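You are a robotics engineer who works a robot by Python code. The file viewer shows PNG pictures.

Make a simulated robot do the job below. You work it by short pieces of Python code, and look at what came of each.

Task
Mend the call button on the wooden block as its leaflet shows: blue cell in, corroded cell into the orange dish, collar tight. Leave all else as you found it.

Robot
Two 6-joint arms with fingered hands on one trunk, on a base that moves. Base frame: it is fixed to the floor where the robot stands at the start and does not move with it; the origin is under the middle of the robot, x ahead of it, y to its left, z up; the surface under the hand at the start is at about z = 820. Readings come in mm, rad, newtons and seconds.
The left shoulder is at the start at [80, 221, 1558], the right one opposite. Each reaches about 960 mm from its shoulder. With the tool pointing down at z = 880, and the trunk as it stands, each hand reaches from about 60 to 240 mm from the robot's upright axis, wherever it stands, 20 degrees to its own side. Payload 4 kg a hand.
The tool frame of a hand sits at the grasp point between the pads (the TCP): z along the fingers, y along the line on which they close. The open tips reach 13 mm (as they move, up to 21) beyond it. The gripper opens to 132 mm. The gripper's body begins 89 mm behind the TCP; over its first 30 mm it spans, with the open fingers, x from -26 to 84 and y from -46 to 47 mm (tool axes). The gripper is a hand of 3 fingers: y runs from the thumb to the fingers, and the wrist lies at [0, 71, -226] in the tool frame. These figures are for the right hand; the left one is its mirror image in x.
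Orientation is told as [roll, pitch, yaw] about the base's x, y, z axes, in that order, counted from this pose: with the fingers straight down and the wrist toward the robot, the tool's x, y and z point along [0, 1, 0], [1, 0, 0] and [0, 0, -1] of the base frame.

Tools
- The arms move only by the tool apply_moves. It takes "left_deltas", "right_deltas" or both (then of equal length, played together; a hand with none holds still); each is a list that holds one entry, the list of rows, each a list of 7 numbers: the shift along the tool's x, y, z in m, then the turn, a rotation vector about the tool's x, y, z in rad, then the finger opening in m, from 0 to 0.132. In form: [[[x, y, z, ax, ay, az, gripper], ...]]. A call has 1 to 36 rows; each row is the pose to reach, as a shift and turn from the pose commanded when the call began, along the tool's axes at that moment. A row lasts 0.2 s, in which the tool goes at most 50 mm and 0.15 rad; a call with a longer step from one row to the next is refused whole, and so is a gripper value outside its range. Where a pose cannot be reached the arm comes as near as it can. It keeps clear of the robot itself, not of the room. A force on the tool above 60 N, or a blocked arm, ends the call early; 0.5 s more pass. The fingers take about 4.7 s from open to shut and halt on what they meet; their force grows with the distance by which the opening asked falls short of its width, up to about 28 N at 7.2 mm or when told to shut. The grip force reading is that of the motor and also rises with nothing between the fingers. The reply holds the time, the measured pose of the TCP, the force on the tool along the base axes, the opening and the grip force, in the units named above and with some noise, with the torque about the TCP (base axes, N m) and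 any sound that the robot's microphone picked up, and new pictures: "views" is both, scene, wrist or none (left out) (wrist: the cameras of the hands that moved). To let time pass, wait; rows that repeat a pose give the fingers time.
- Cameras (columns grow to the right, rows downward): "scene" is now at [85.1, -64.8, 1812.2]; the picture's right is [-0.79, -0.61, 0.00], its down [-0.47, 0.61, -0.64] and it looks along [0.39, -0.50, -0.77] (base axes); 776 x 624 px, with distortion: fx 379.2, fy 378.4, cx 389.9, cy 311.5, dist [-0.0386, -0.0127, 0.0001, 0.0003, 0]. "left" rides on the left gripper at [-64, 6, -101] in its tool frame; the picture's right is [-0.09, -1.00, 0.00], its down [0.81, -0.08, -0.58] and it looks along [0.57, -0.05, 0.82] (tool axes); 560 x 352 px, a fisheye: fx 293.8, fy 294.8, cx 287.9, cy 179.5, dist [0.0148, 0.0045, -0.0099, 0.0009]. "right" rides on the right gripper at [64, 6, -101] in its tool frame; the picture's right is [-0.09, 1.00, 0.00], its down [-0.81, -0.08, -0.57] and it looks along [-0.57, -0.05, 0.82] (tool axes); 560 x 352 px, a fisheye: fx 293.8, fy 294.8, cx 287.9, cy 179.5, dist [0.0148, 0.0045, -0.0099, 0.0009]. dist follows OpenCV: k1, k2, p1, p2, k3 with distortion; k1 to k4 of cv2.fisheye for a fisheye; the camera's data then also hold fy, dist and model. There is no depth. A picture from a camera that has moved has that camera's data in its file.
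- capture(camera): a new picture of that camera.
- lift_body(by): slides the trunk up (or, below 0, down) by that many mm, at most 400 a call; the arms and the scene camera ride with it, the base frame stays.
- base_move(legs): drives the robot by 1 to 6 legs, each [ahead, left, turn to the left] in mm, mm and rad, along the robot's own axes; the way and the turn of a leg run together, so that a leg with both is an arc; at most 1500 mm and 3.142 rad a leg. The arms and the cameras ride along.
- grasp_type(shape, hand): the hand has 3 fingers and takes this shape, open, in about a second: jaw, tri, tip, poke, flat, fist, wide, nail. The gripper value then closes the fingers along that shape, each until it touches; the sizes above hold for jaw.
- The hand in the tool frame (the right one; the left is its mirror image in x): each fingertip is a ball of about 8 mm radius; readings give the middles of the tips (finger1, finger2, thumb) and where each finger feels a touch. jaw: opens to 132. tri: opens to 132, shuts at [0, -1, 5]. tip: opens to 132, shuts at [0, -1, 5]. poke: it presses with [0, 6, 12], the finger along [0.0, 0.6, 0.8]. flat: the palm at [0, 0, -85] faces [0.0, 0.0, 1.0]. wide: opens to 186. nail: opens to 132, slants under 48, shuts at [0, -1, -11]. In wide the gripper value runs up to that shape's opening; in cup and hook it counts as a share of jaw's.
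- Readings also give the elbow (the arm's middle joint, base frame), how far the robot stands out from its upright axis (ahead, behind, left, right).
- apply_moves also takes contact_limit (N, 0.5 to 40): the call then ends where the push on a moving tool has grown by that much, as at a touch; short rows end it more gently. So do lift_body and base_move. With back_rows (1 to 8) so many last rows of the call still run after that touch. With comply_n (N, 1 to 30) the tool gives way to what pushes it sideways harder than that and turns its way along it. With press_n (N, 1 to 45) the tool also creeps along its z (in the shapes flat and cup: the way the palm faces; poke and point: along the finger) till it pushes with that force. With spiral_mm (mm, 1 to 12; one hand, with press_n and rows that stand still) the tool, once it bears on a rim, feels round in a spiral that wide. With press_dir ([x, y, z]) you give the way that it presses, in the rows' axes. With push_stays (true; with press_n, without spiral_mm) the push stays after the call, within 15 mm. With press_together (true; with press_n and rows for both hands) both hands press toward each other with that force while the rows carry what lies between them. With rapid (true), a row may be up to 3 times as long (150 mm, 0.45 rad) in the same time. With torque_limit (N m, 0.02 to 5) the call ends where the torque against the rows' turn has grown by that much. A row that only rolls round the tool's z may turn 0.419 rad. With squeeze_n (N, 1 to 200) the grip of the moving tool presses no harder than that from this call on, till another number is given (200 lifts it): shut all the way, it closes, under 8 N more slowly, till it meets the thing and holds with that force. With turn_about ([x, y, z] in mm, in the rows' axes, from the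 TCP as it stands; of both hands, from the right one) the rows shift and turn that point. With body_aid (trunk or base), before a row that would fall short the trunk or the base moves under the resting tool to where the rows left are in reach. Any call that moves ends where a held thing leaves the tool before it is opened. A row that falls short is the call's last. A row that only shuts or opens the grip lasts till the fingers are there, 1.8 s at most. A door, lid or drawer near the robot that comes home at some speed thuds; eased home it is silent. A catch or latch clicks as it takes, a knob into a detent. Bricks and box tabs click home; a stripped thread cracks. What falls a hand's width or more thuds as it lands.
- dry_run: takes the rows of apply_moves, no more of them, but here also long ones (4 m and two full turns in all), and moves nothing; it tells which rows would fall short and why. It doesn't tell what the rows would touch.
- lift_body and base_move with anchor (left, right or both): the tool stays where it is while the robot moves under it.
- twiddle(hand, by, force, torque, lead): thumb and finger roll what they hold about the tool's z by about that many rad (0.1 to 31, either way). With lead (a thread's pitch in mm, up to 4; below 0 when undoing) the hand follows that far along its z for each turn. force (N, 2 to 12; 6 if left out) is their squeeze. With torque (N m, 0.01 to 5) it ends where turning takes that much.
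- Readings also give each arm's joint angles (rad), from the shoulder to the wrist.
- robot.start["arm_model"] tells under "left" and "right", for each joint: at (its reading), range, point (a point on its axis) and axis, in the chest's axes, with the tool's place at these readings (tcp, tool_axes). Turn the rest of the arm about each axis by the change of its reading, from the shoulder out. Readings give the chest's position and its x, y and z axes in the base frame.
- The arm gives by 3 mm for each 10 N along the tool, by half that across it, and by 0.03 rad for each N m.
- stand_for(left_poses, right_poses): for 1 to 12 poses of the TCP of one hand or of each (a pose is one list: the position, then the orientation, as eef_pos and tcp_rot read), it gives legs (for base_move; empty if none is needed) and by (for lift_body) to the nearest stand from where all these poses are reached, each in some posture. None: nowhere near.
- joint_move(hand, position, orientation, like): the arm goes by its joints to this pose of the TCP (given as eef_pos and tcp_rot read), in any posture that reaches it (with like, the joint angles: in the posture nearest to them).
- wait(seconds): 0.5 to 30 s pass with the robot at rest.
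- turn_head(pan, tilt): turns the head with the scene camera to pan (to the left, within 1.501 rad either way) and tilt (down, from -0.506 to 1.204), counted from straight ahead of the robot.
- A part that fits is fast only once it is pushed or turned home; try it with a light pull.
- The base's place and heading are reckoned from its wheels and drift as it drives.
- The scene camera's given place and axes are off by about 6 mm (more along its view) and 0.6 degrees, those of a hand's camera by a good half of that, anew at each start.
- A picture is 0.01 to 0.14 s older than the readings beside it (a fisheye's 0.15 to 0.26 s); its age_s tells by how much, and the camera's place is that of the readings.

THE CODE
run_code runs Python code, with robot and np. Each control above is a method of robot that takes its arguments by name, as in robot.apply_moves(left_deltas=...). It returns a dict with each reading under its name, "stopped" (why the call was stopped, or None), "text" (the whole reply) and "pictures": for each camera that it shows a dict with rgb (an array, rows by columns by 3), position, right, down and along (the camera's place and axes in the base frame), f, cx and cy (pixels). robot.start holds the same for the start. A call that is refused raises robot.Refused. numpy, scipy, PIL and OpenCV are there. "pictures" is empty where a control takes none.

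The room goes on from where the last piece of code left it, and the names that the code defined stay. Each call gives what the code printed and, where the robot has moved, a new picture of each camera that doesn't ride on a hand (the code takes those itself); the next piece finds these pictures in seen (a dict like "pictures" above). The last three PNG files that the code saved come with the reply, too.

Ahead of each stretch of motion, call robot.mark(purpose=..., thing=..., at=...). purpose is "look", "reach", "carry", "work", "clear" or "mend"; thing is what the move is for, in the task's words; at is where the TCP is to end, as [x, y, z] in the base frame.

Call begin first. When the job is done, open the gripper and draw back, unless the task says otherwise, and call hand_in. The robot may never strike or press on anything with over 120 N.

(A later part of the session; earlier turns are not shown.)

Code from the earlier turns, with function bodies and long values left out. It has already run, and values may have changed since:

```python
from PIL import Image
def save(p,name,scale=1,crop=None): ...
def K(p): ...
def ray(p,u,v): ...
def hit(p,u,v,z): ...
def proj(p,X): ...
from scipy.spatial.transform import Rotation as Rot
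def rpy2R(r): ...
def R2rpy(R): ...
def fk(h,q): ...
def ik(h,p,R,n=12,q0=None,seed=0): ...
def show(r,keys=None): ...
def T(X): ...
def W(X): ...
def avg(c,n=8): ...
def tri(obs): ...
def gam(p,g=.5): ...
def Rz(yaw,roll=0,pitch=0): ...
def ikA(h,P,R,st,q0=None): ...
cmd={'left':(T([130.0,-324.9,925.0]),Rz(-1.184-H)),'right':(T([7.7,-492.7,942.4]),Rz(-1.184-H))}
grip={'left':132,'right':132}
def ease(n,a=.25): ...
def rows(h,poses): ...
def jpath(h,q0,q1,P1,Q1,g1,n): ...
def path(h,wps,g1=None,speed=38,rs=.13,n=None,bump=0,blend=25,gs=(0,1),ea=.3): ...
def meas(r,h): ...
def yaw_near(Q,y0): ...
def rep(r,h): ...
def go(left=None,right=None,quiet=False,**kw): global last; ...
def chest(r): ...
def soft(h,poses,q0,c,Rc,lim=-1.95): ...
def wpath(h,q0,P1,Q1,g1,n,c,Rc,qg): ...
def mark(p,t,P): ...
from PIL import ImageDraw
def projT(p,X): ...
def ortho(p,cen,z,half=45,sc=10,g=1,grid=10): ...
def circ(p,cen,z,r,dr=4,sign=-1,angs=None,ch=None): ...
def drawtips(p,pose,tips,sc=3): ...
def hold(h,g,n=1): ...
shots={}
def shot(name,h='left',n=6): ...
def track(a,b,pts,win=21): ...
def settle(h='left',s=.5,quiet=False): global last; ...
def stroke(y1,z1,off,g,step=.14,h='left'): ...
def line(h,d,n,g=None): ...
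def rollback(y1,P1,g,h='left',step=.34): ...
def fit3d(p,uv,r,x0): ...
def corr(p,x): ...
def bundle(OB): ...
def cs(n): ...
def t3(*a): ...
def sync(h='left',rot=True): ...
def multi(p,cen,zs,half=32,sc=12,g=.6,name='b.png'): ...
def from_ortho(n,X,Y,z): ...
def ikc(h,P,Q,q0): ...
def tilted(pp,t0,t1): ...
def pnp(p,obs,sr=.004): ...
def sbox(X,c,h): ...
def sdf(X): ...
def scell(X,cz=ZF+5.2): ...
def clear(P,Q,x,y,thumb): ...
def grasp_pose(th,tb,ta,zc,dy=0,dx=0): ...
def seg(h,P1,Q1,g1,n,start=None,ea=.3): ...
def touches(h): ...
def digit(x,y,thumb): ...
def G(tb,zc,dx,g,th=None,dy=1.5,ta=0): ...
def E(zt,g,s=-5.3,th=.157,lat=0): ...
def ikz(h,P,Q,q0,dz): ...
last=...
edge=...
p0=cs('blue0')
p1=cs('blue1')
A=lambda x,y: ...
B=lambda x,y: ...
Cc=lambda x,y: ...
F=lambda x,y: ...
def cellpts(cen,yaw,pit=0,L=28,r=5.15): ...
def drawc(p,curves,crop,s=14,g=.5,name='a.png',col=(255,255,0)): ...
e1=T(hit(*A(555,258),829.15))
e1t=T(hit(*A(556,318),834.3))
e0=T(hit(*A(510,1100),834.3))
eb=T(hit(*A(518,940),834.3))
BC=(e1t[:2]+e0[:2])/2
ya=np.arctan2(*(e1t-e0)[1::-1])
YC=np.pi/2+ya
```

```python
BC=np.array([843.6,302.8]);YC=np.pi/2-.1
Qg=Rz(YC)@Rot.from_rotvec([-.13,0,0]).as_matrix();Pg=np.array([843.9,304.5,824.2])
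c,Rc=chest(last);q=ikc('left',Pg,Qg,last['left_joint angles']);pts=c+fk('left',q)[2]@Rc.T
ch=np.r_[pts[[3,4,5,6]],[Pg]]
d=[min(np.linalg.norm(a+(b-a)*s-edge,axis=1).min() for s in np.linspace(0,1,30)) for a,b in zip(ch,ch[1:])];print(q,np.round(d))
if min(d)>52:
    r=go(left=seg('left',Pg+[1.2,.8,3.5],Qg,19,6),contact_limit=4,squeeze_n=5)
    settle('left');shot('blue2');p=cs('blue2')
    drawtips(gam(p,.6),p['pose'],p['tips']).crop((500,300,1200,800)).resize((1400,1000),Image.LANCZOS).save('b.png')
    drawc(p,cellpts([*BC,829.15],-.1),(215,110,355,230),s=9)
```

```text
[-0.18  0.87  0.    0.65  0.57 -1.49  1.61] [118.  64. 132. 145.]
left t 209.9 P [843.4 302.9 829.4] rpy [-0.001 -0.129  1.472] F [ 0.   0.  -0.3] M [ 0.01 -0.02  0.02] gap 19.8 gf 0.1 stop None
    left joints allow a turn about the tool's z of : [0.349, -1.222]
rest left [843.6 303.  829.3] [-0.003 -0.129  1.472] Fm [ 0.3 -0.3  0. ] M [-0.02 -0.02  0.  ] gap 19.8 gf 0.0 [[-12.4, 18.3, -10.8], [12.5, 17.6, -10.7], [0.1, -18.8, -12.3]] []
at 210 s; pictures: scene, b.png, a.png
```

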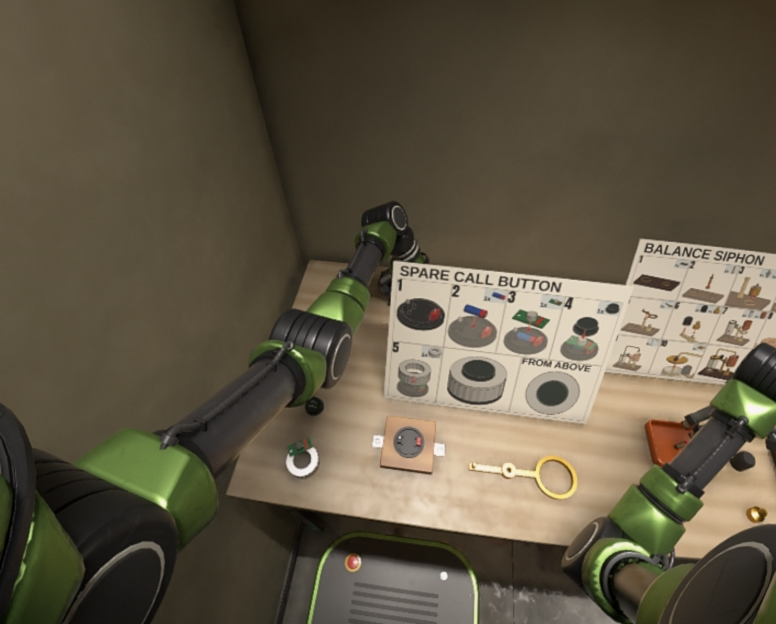

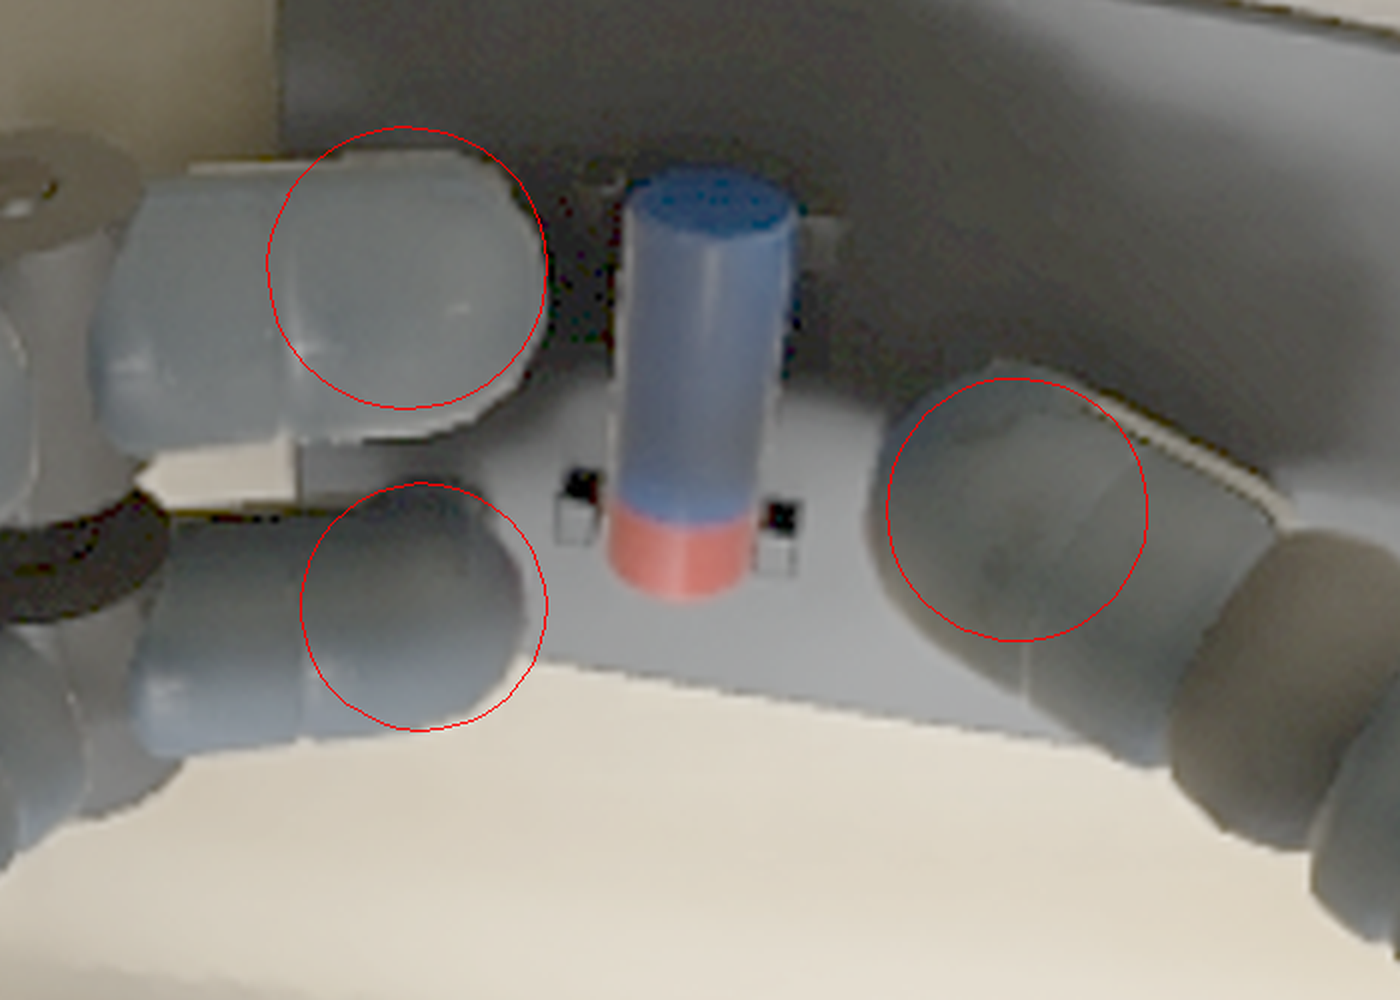

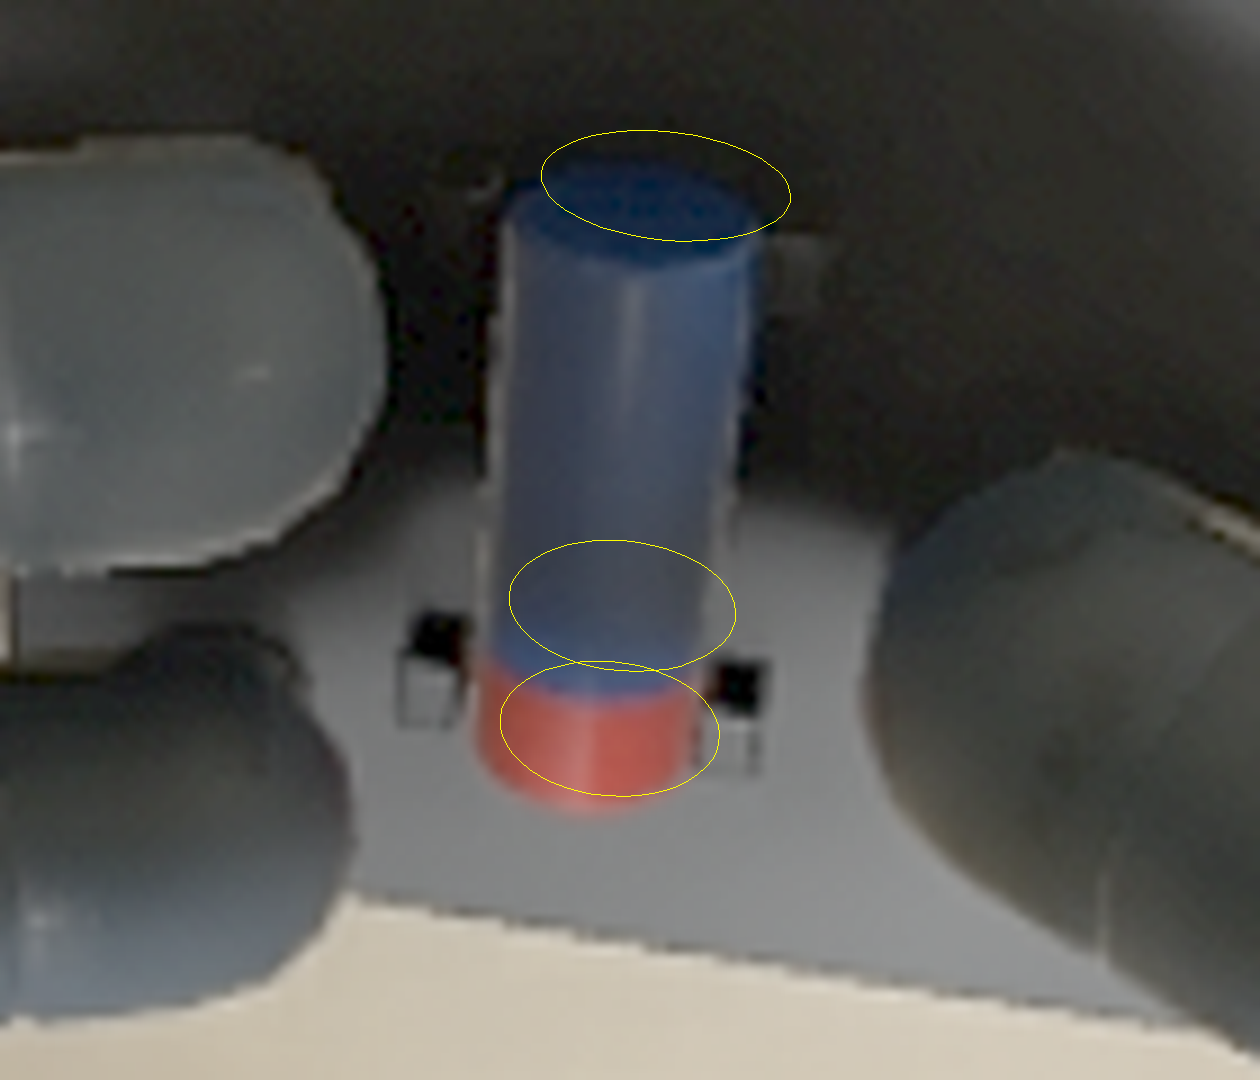

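```python
P0=cmd['left'][0]
pp=[(P0+[-.3,1.5,-1],Qg,16),(P0+[-.5,2.7,-2.2],Qg,16)]+[(P0+[-.5,2.7,-2.2-.9*i],Qg,16) for i in range(1,7)]
r=go(left=pp,contact_limit=1.6)
settle('left');shot('blue3');p=cs('blue3')
drawc(p,cellpts([842.5,304.1,829.15],-.1),(215,110,355,230),s=9)
```

```text
left t 212.5 P [841.3 306.  823.8] rpy [-0.001 -0.129  1.472] F [-0.3  0.3  0.7] M [ 0.01  0.02 -0.04] gap 16.9 gf 0.1 stop stopped in row 8 (left hand): the force on the tool changed by as much as was asked; the commanded pose now lies on the row's line, as far along as the tool got
    left_touch : [None, None, [1.2, -15.1, -2.3]]
    left joints allow a turn about the tool's z of : [0.349, -1.222]
    stopped in row 8 (left hand) : the force on the tool changed by as much as was asked; the commanded pose now lies on the row's line, as far along as the tool got
rest left [841.5 305.9 824.3] [-0.003 -0.129  1.472] Fm [0.1 0.4 1. ] M [-0.04  0.01 -0.01] gap 16.5 gf 0.0 [[-12.0, 15.4, -11.1], [12.5, 16.3, -10.9], [-0.4, -16.9, -12.1]] [('left_touch', [None, None, [0.7, -16.4, -1.3]])]
at 213 s; pictures: scene, a.png
```

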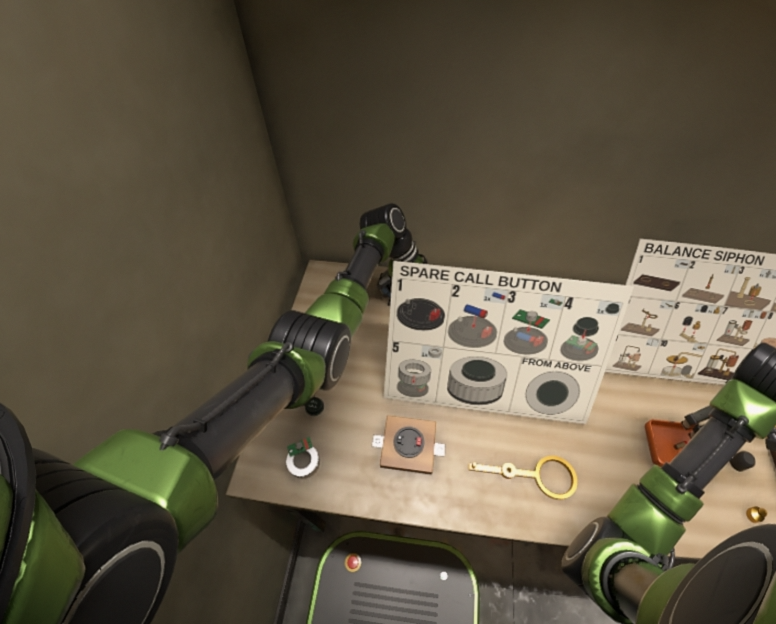

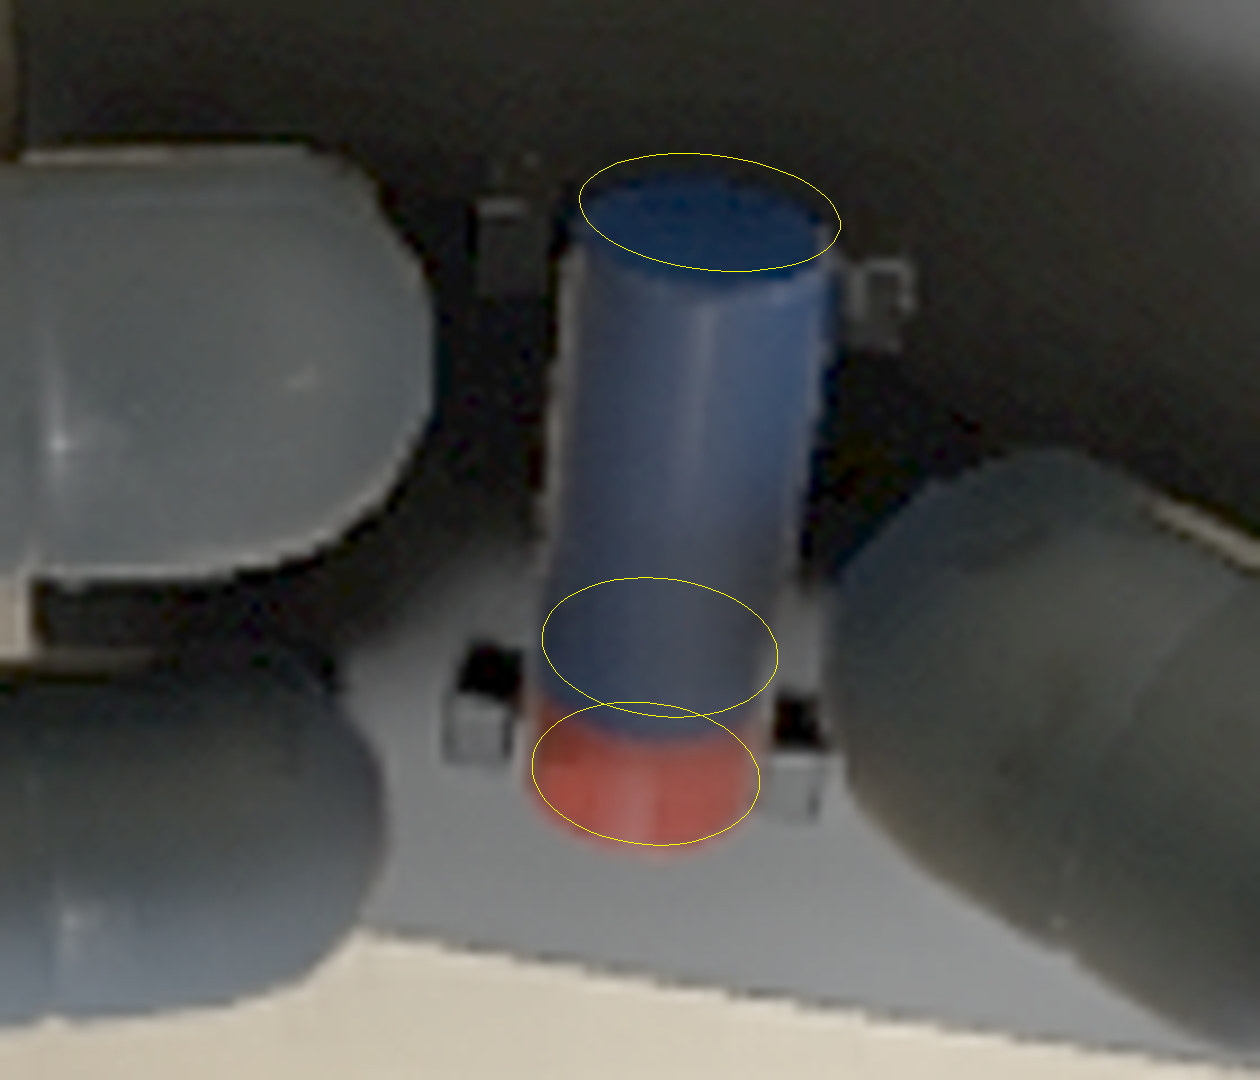

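```python
r=go(left=hold('left',0,2),squeeze_n=4,press_n=2)
settle('left');shot('blue4');p=cs('blue4')
drawc(p,cellpts([841.9,304.4,829.15],-.1),(215,110,355,230),s=9)
```

```text
left t 218.3 P [841.2 305.6 823.5] rpy [-0.001 -0.129  1.47 ] F [-1.6 -1.1  1.9] M [-0.01 -0.02 -0.03] gap 5.9 gf 4.0 stop None
    left_mean force : [-0.39, 0.01, 1.63]
    left_touch : [[-13.6, 5.7, -2.9], [11.4, 6.1, -4.2], [-0.7, -5.9, -7.9]]
    right_mean force : [-0.06, -0.36, -0.33]
    left joints allow a turn about the tool's z of : [0.175, -1.222]
rest left [841.2 305.6 823.5] [-0.001 -0.129  1.47 ] Fm [-0.3 -0.3  1.9] M [ 0.03 -0.01 -0.03] gap 5.9 gf 3.7 [[-12.5, 11.4, -10.5], [12.0, 12.2, -11.7], [0.5, -12.4, -11.8]] [('left_touch', [[-12.7, 5.9, -2.9], [10.9, 5.9, -4.6], [0.1, -5.7, -8.8]])]
at 219 s; pictures: scene, a.png
```

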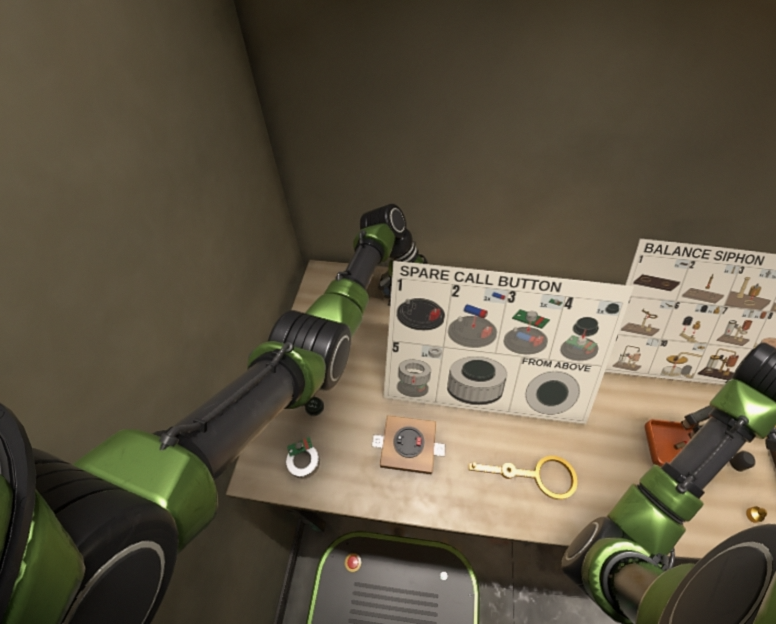

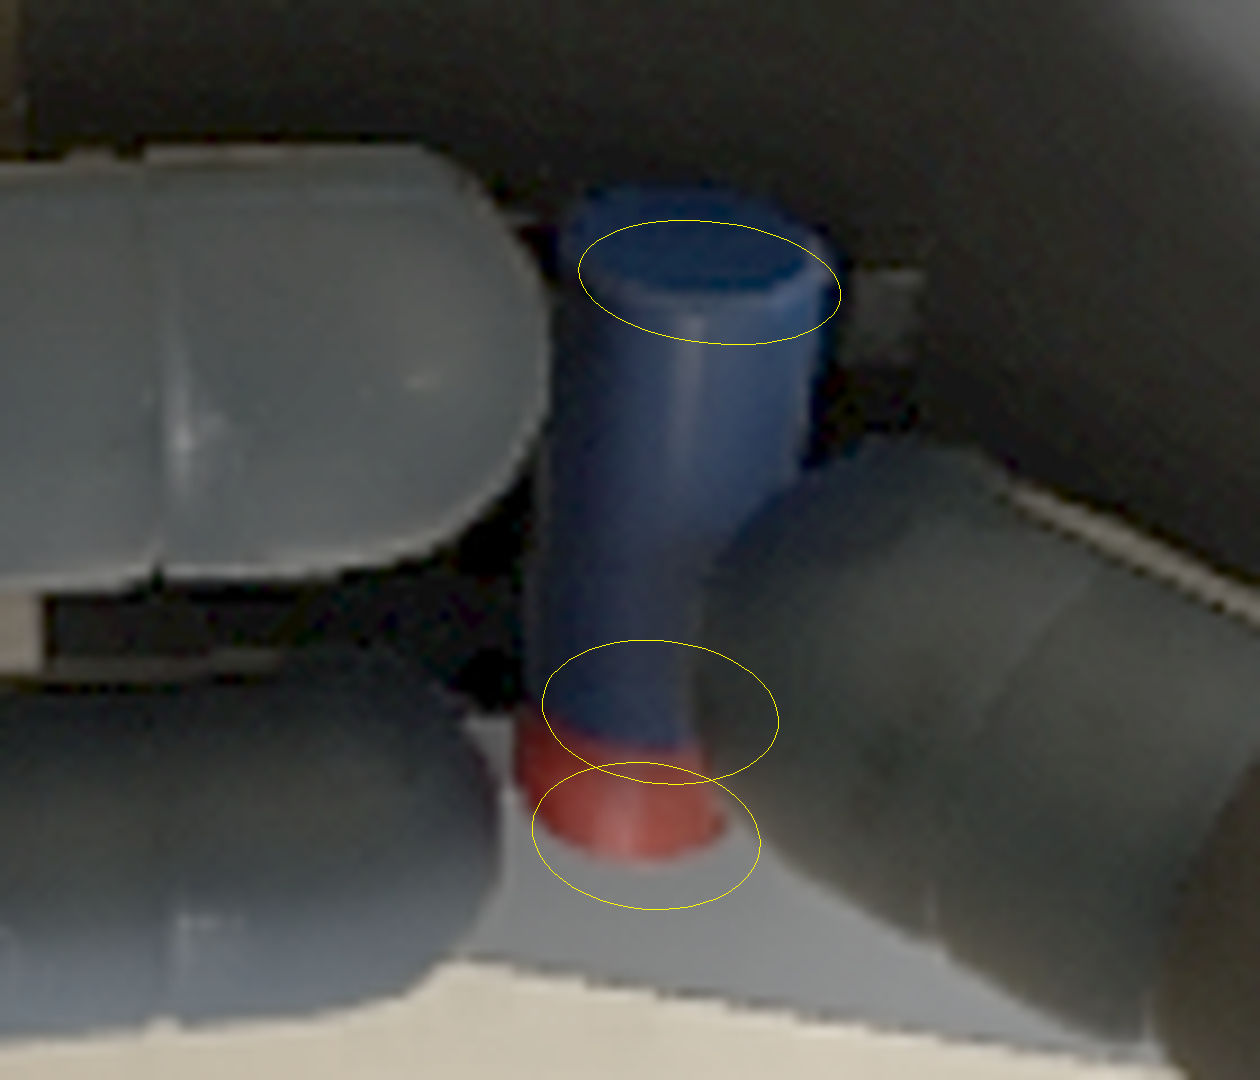

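```python
mark('carry','blue cell',(474.5,247.5,851))
r=go(left=line('left',[0,0,5.5],4))
settle('left');shot('blue5');p=cs('blue5')
def pair(a,b,crop=(215,110,355,230),s=6,g=.5,name='a.png'):
    ims=[Image.fromarray(gam(shots[n],g)['rgb']).crop(crop) for n in(a,b)];ims=[i.resize((i.width*s,i.height*s),Image.LANCZOS) for i in ims]
    o=Image.new('RGB',(ims[0].width*2,ims[0].height));o.paste(ims[0],(0,0));o.paste(ims[1],(ims[0].width,0));o.save(name)
pair('blue4','blue5')
```

```text
left t 220.3 P [840.8 307.1 829.3] rpy [-0.002 -0.129  1.472] F [-1.  -0.8  3.5] M [-0.02 -0.01 -0.02] gap 0.3 gf 2.7 stop None
    left_touch : [[-10.7, 2.5, -4.2], [9.5, 1.7, -3.7], [2.4, -6.2, -2.0]]
    left joints allow a turn about the tool's z of : [0.349, -1.222]
rest left [840.9 307.  828.9] [-0.002 -0.129  1.472] Fm [-0.2 -0.3  2. ] M [-0.01 -0.01  0.01] gap 0.3 gf 3.5 [[-12.1, 7.3, -11.7], [11.8, 7.2, -12.9], [-0.5, -7.3, -12.2]] [('left_touch', [[-8.9, 1.0, -4.4], None, [-4.0, -3.8, -1.5]])]
at 221 s; pictures: scene, a.png
```

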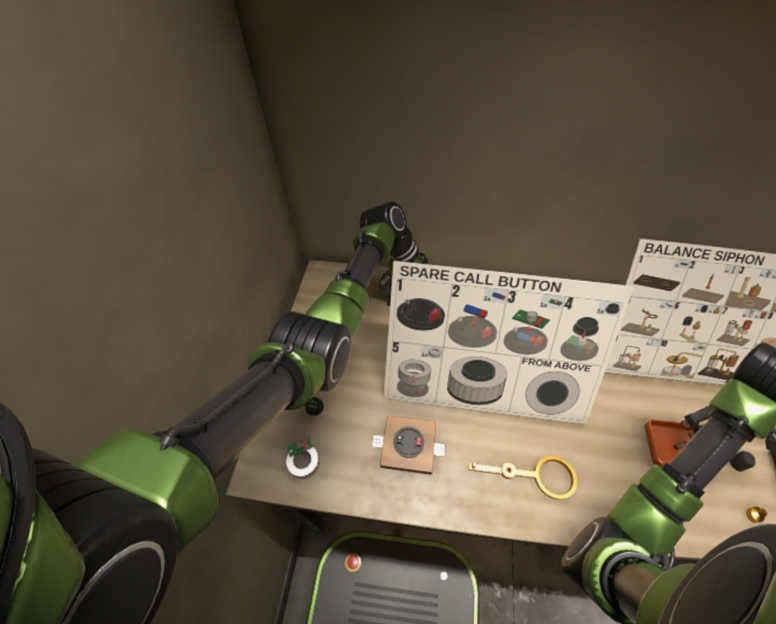

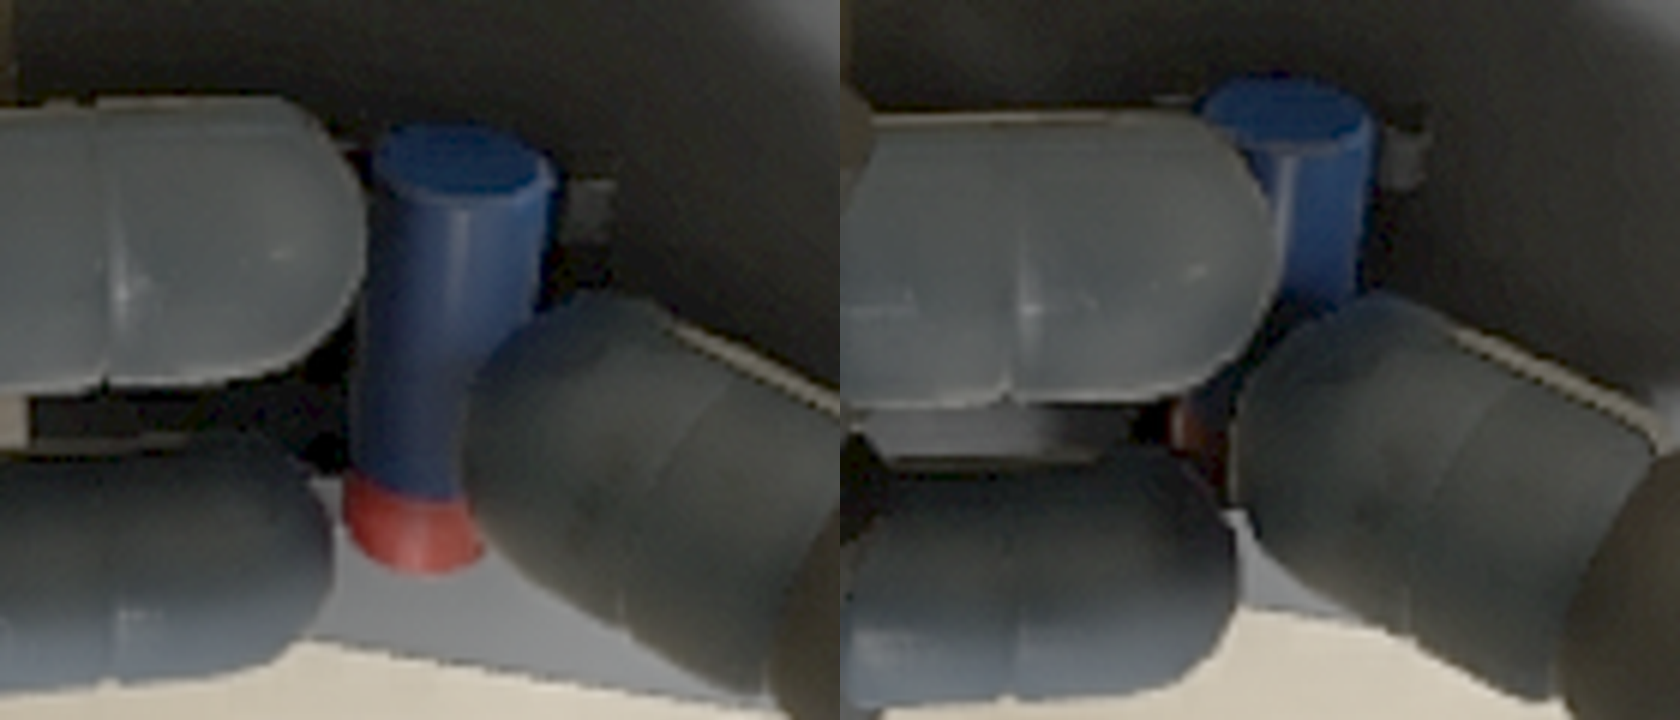

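```python
mark('mend','blue cell',(842,304.6,824))
P0,Q0=cmd['left'];Pm=meas(last,'left')[0];d=np.array([842.0,304.5,0])-Pm;d[2]=0;print(P0,d)
pp=[(P0,Q0,10),(P0+d*.6,Q0,10),(P0+d+[0,0,-1.2],Q0,10)]+[(P0+d+[0,0,-1.2-.8*i],Q0,10) for i in range(1,9)]
r=go(left=pp[:3]);
if r['stopped']: print('stopped early')
else:
    r=go(left=pp[3:],contact_limit=1.6)
settle('left');shot('blue6');pair('blue4','blue6')
```

```text
[841.245 305.643 829.   ] [ 1.081 -2.463  0.   ]
left t 222.5 P [842.6 304.4 827.5] rpy [-0.002 -0.129  1.472] F [-1.4  0.3  0.2] M [ 0.    0.01 -0.03] gap 10.0 gf 0.1 stop None
    left joints allow a turn about the tool's z of : [0.349, -1.222]
left t 224.2 P [842.5 303.6 824.7] rpy [ 0.002 -0.128  1.47 ] F [-0.5  0.2 -0.1] M [-0.02  0.02 -0.01] gap 10.3 gf 0.1 stop stopped in row 6 (left hand): the force on the tool changed by as much as was asked; the commanded pose now lies on the row's line, as far along as the tool got
    left_touch : [[-11.5, 7.4, -5.8], [11.6, 7.3, -5.9], None]
    left joints allow a turn about the tool's z of : [0.175, -1.222]
    stopped in row 6 (left hand) : the force on the tool changed by as much as was asked; the commanded pose now lies on the row's line, as far along as the tool got
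rest left [843.6 304.1 823.7] [-0.    -0.128  1.47 ] Fm [-0.   0.6  0.9] M [0.   0.03 0.02] gap 10.3 gf 0.1 [[-12.1, 13.4, -11.3], [12.0, 12.7, -11.1], [0.5, -14.1, -11.9]] [('left_touch', [[-11.0, 7.8, -3.7], None, None])]
at 225 s; pictures: scene, a.png
```

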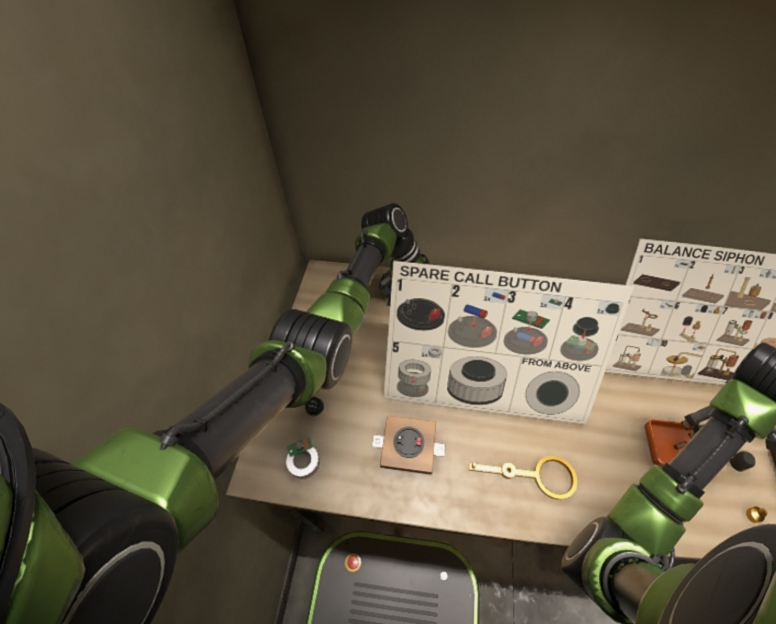

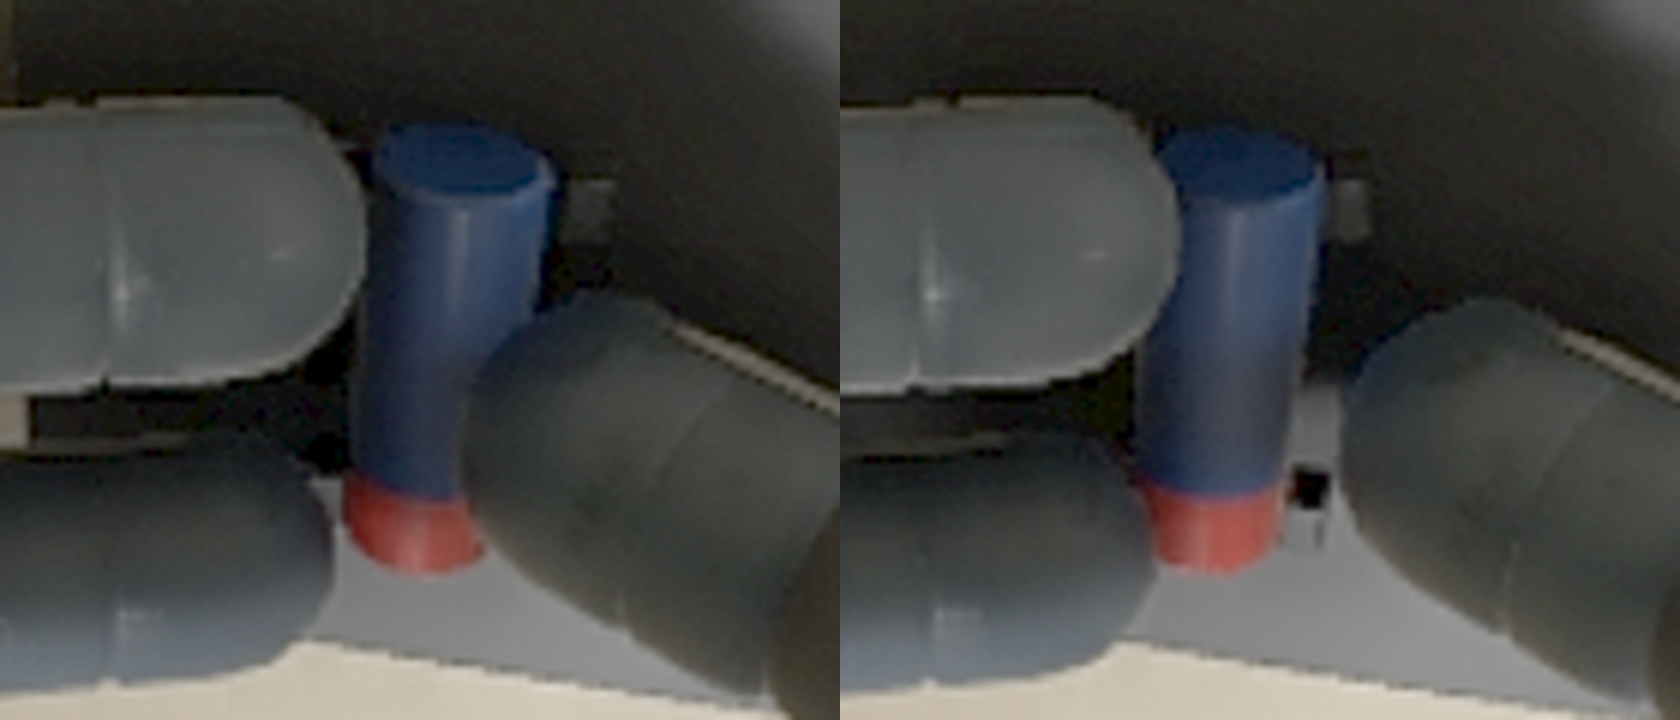

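```python
P0,Q0=cmd['left']
r=go(left=[(P0,Q0,0),(P0+[0,.6,0],Q0,0),(P0+[0,1.2,0],Q0,0)],squeeze_n=4)
settle('left');shot('blue7');pair('blue6','blue7')
```

```text
left t 226.1 P [843.3 304.3 825.4] rpy [-0.    -0.128  1.47 ] F [-0.2 -0.9  1. ] M [-0.02 -0.01  0.01] gap 4.1 gf 3.8 stop None
    left_touch : [[-10.1, 4.3, -4.3], [10.7, 3.4, -3.7], [-0.1, -5.2, -6.7]]
    left joints allow a turn about the tool's z of : [0.175, -1.222]
rest left [843.4 304.4 825.6] [-0.003 -0.129  1.473] Fm [-0.4 -0.1  0.9] M [ 0.01 -0.01 -0.03] gap 3.9 gf 4.1 [[-12.5, 9.1, -10.7], [12.7, 10.2, -10.8], [0.4, -10.3, -13.1]] [('left_touch', [[-6.8, 3.6, -3.8], [9.6, 4.0, -4.1], [0.1, -5.1, -6.7]])]
at 227 s; pictures: scene, a.png
```

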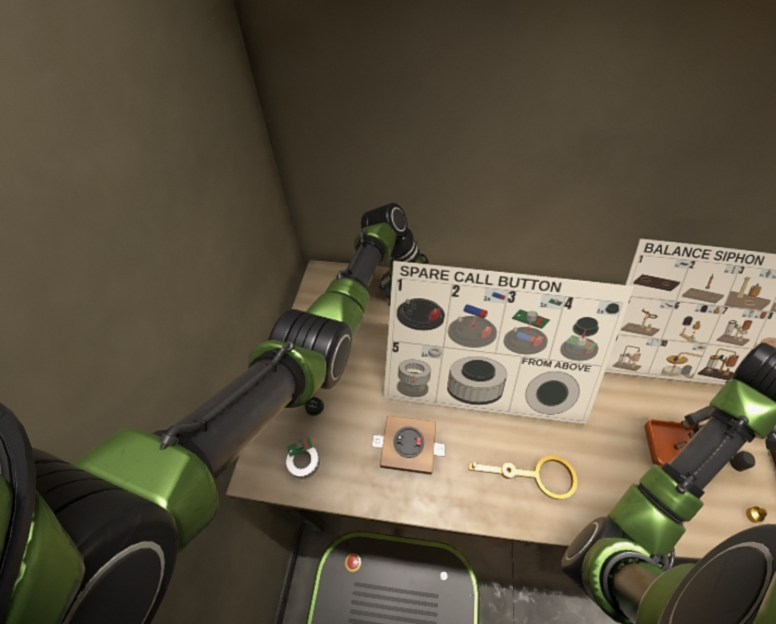

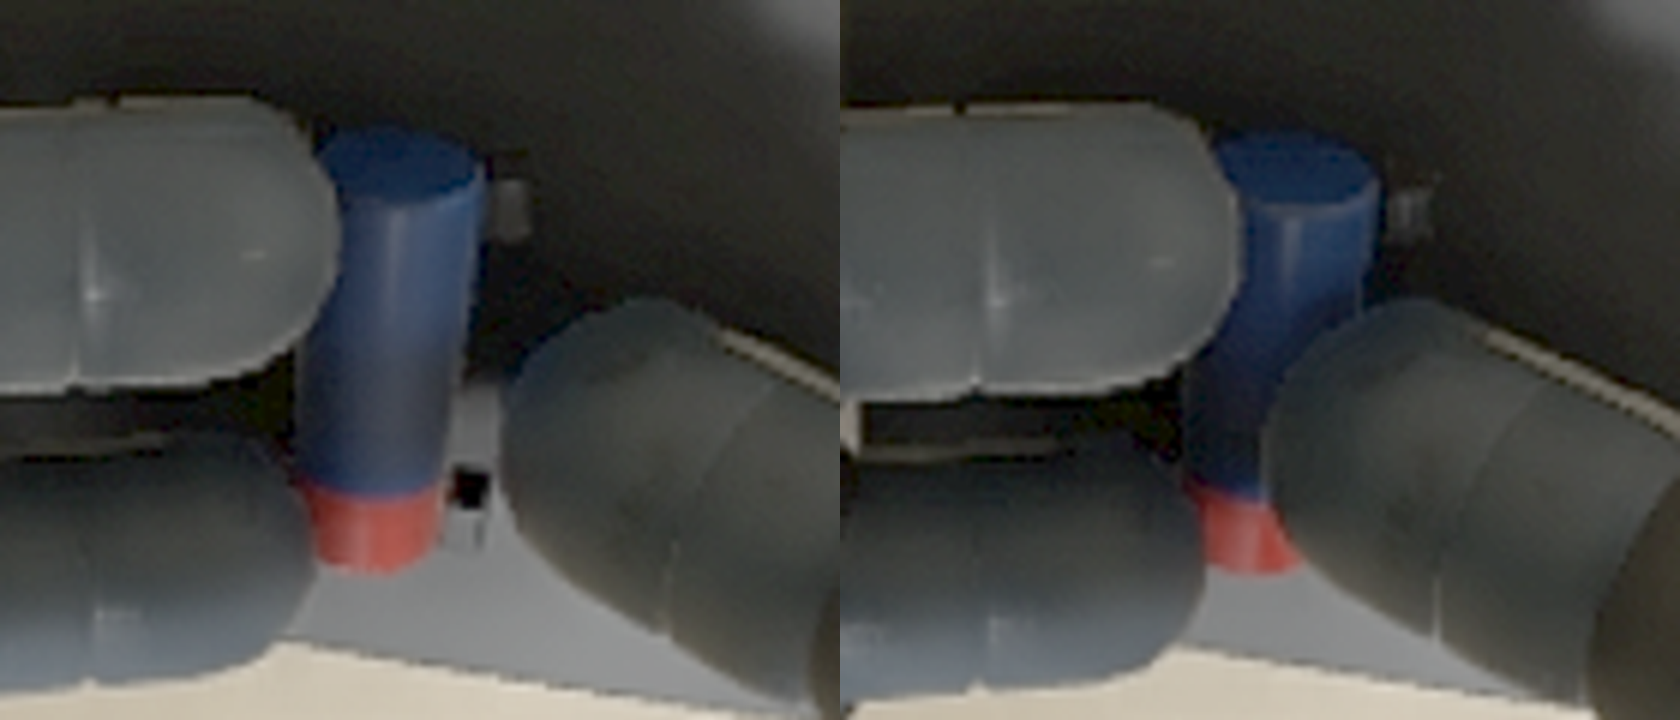

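```python
mark('carry','blue cell',(474.5,247.5,851))
r=go(left=line('left',[0,0,4],3))
settle('left');shot('blue8');pair('blue7','blue8')
```

```text
left t 227.9 P [842.  305.2 829.9] rpy [-0.003 -0.129  1.473] F [-0.1 -0.5  0.2] M [-0.02 -0.    0.01] gap 0.1 gf 3.8 stop stopped in row 3 (left hand): the held thing left the tool; the commanded pose is now the measured one
    left joints allow a turn about the tool's z of : [0.349, -1.222]
    stopped in row 3 (left hand) : the held thing left the tool; the commanded pose is now the measured one
rest left [842.1 305.2 829.9] [-0.003 -0.129  1.473] Fm [ 0.4 -0.3  0.2] M [ 0.01 -0.04  0.01] gap 0.0 gf 3.9 [[-12.7, 5.9, -12.1], [12.0, 5.5, -11.5], [0.0, -7.1, -15.0]] [('left_touch', [None, None, [3.3, -4.3, -3.1]])]
at 228 s; pictures: scene, a.png
```

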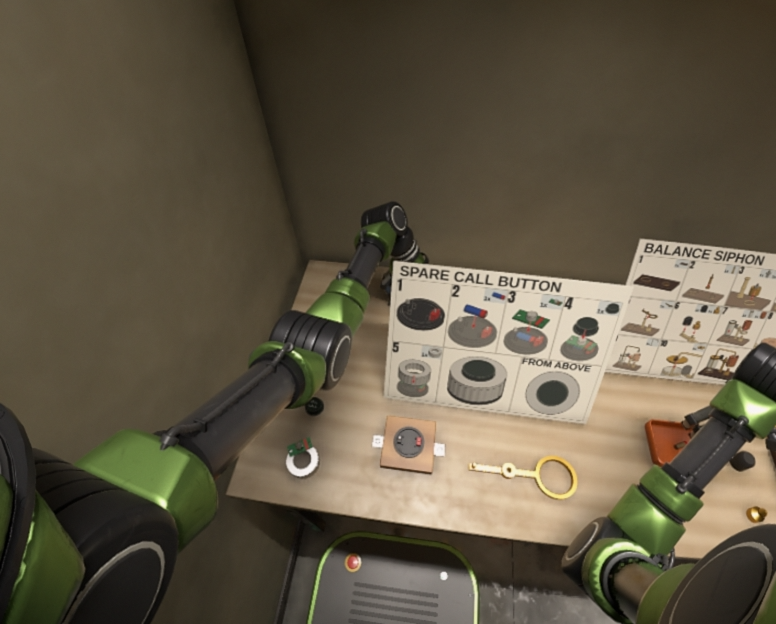

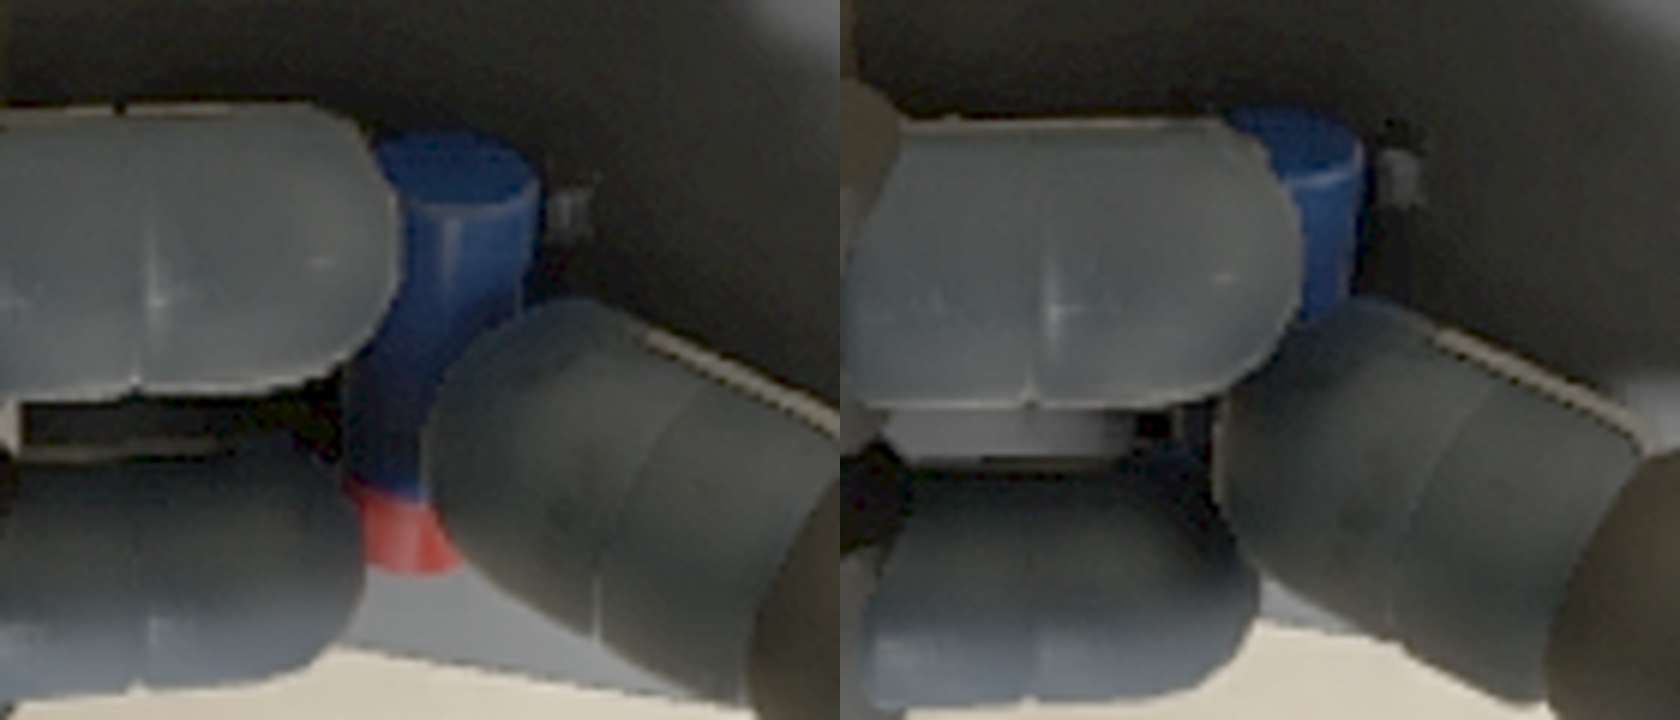

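```python
print('knob',T(hit(*F(1480,440),835)).round(),T(hit(*F(1530,385),820)).round())
mark('mend','blue cell',(842.5,304.5,838))
P0,Q0=cmd['left']
Qg=Rz(YC)@Rot.from_rotvec([-.11,0,0]).as_matrix()
pp=seg('left',[843,305,861],Qg,30,5)
r=go(left=pp)
if r['stopped']: r=go(left=seg('left',[843,305,861],Qg,30,5))
last=robot.grasp_type(shape='jaw',hand='left');grip['left']=132;rep(last,'left')
P0=cmd['left'][0]
pp=[(P0+[0,0,-z],Qg,18) for z in list(np.linspace(.2,3,15))+[4.5,7,10,13,15,16]]
r=go(left=pp,squeeze_n=200,contact_limit=4)
settle('left');shot('blue9');p=cs('blue9')
drawtips(gam(p,.6),p['pose'],p['tips']).save('b.png')
drawc(p,cellpts([842.4,304.4,828.6],-.1),(215,70,355,200),s=9)
```

```text
knob [843. 190. 835.] [848. 167. 820.]
left t 229.9 P [844.8 304.3 861.6] rpy [ 0.003 -0.114  1.47 ] F [-0.4  0.6  0.4] M [ 0.02  0.01 -0.01] gap 28.9 gf 0.0 stop None
    left joints allow a turn about the tool's z of : [0.349, -1.222]
left t 230.8 P [844.9 304.5 861.6] rpy [ 0.003 -0.114  1.47 ] F [-0.4  0.3 -0.6] M [ 0.01  0.03 -0.02] gap 128.7 gf 0.1 stop None
left t 237.4 P [842.6 304.8 844.9] rpy [ 0.003 -0.114  1.47 ] F [-0.6 -0.1 -0.7] M [ 0.01  0.02 -0.03] gap 17.1 gf 0.1 stop None
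    left joints allow a turn about the tool's z of : [0.349, -1.222]
rest left [842.7 304.8 844.8] [ 0.003 -0.114  1.47 ] Fm [-0.  -0.3  0.3] M [ 0.06 -0.04  0.02] gap 17.1 gf 0.1 [[-11.5, 15.7, 4.7], [12.2, 15.9, 5.5], [-0.4, -17.8, 4.5]] []
at 238 s; pictures: scene, b.png, a.png
```

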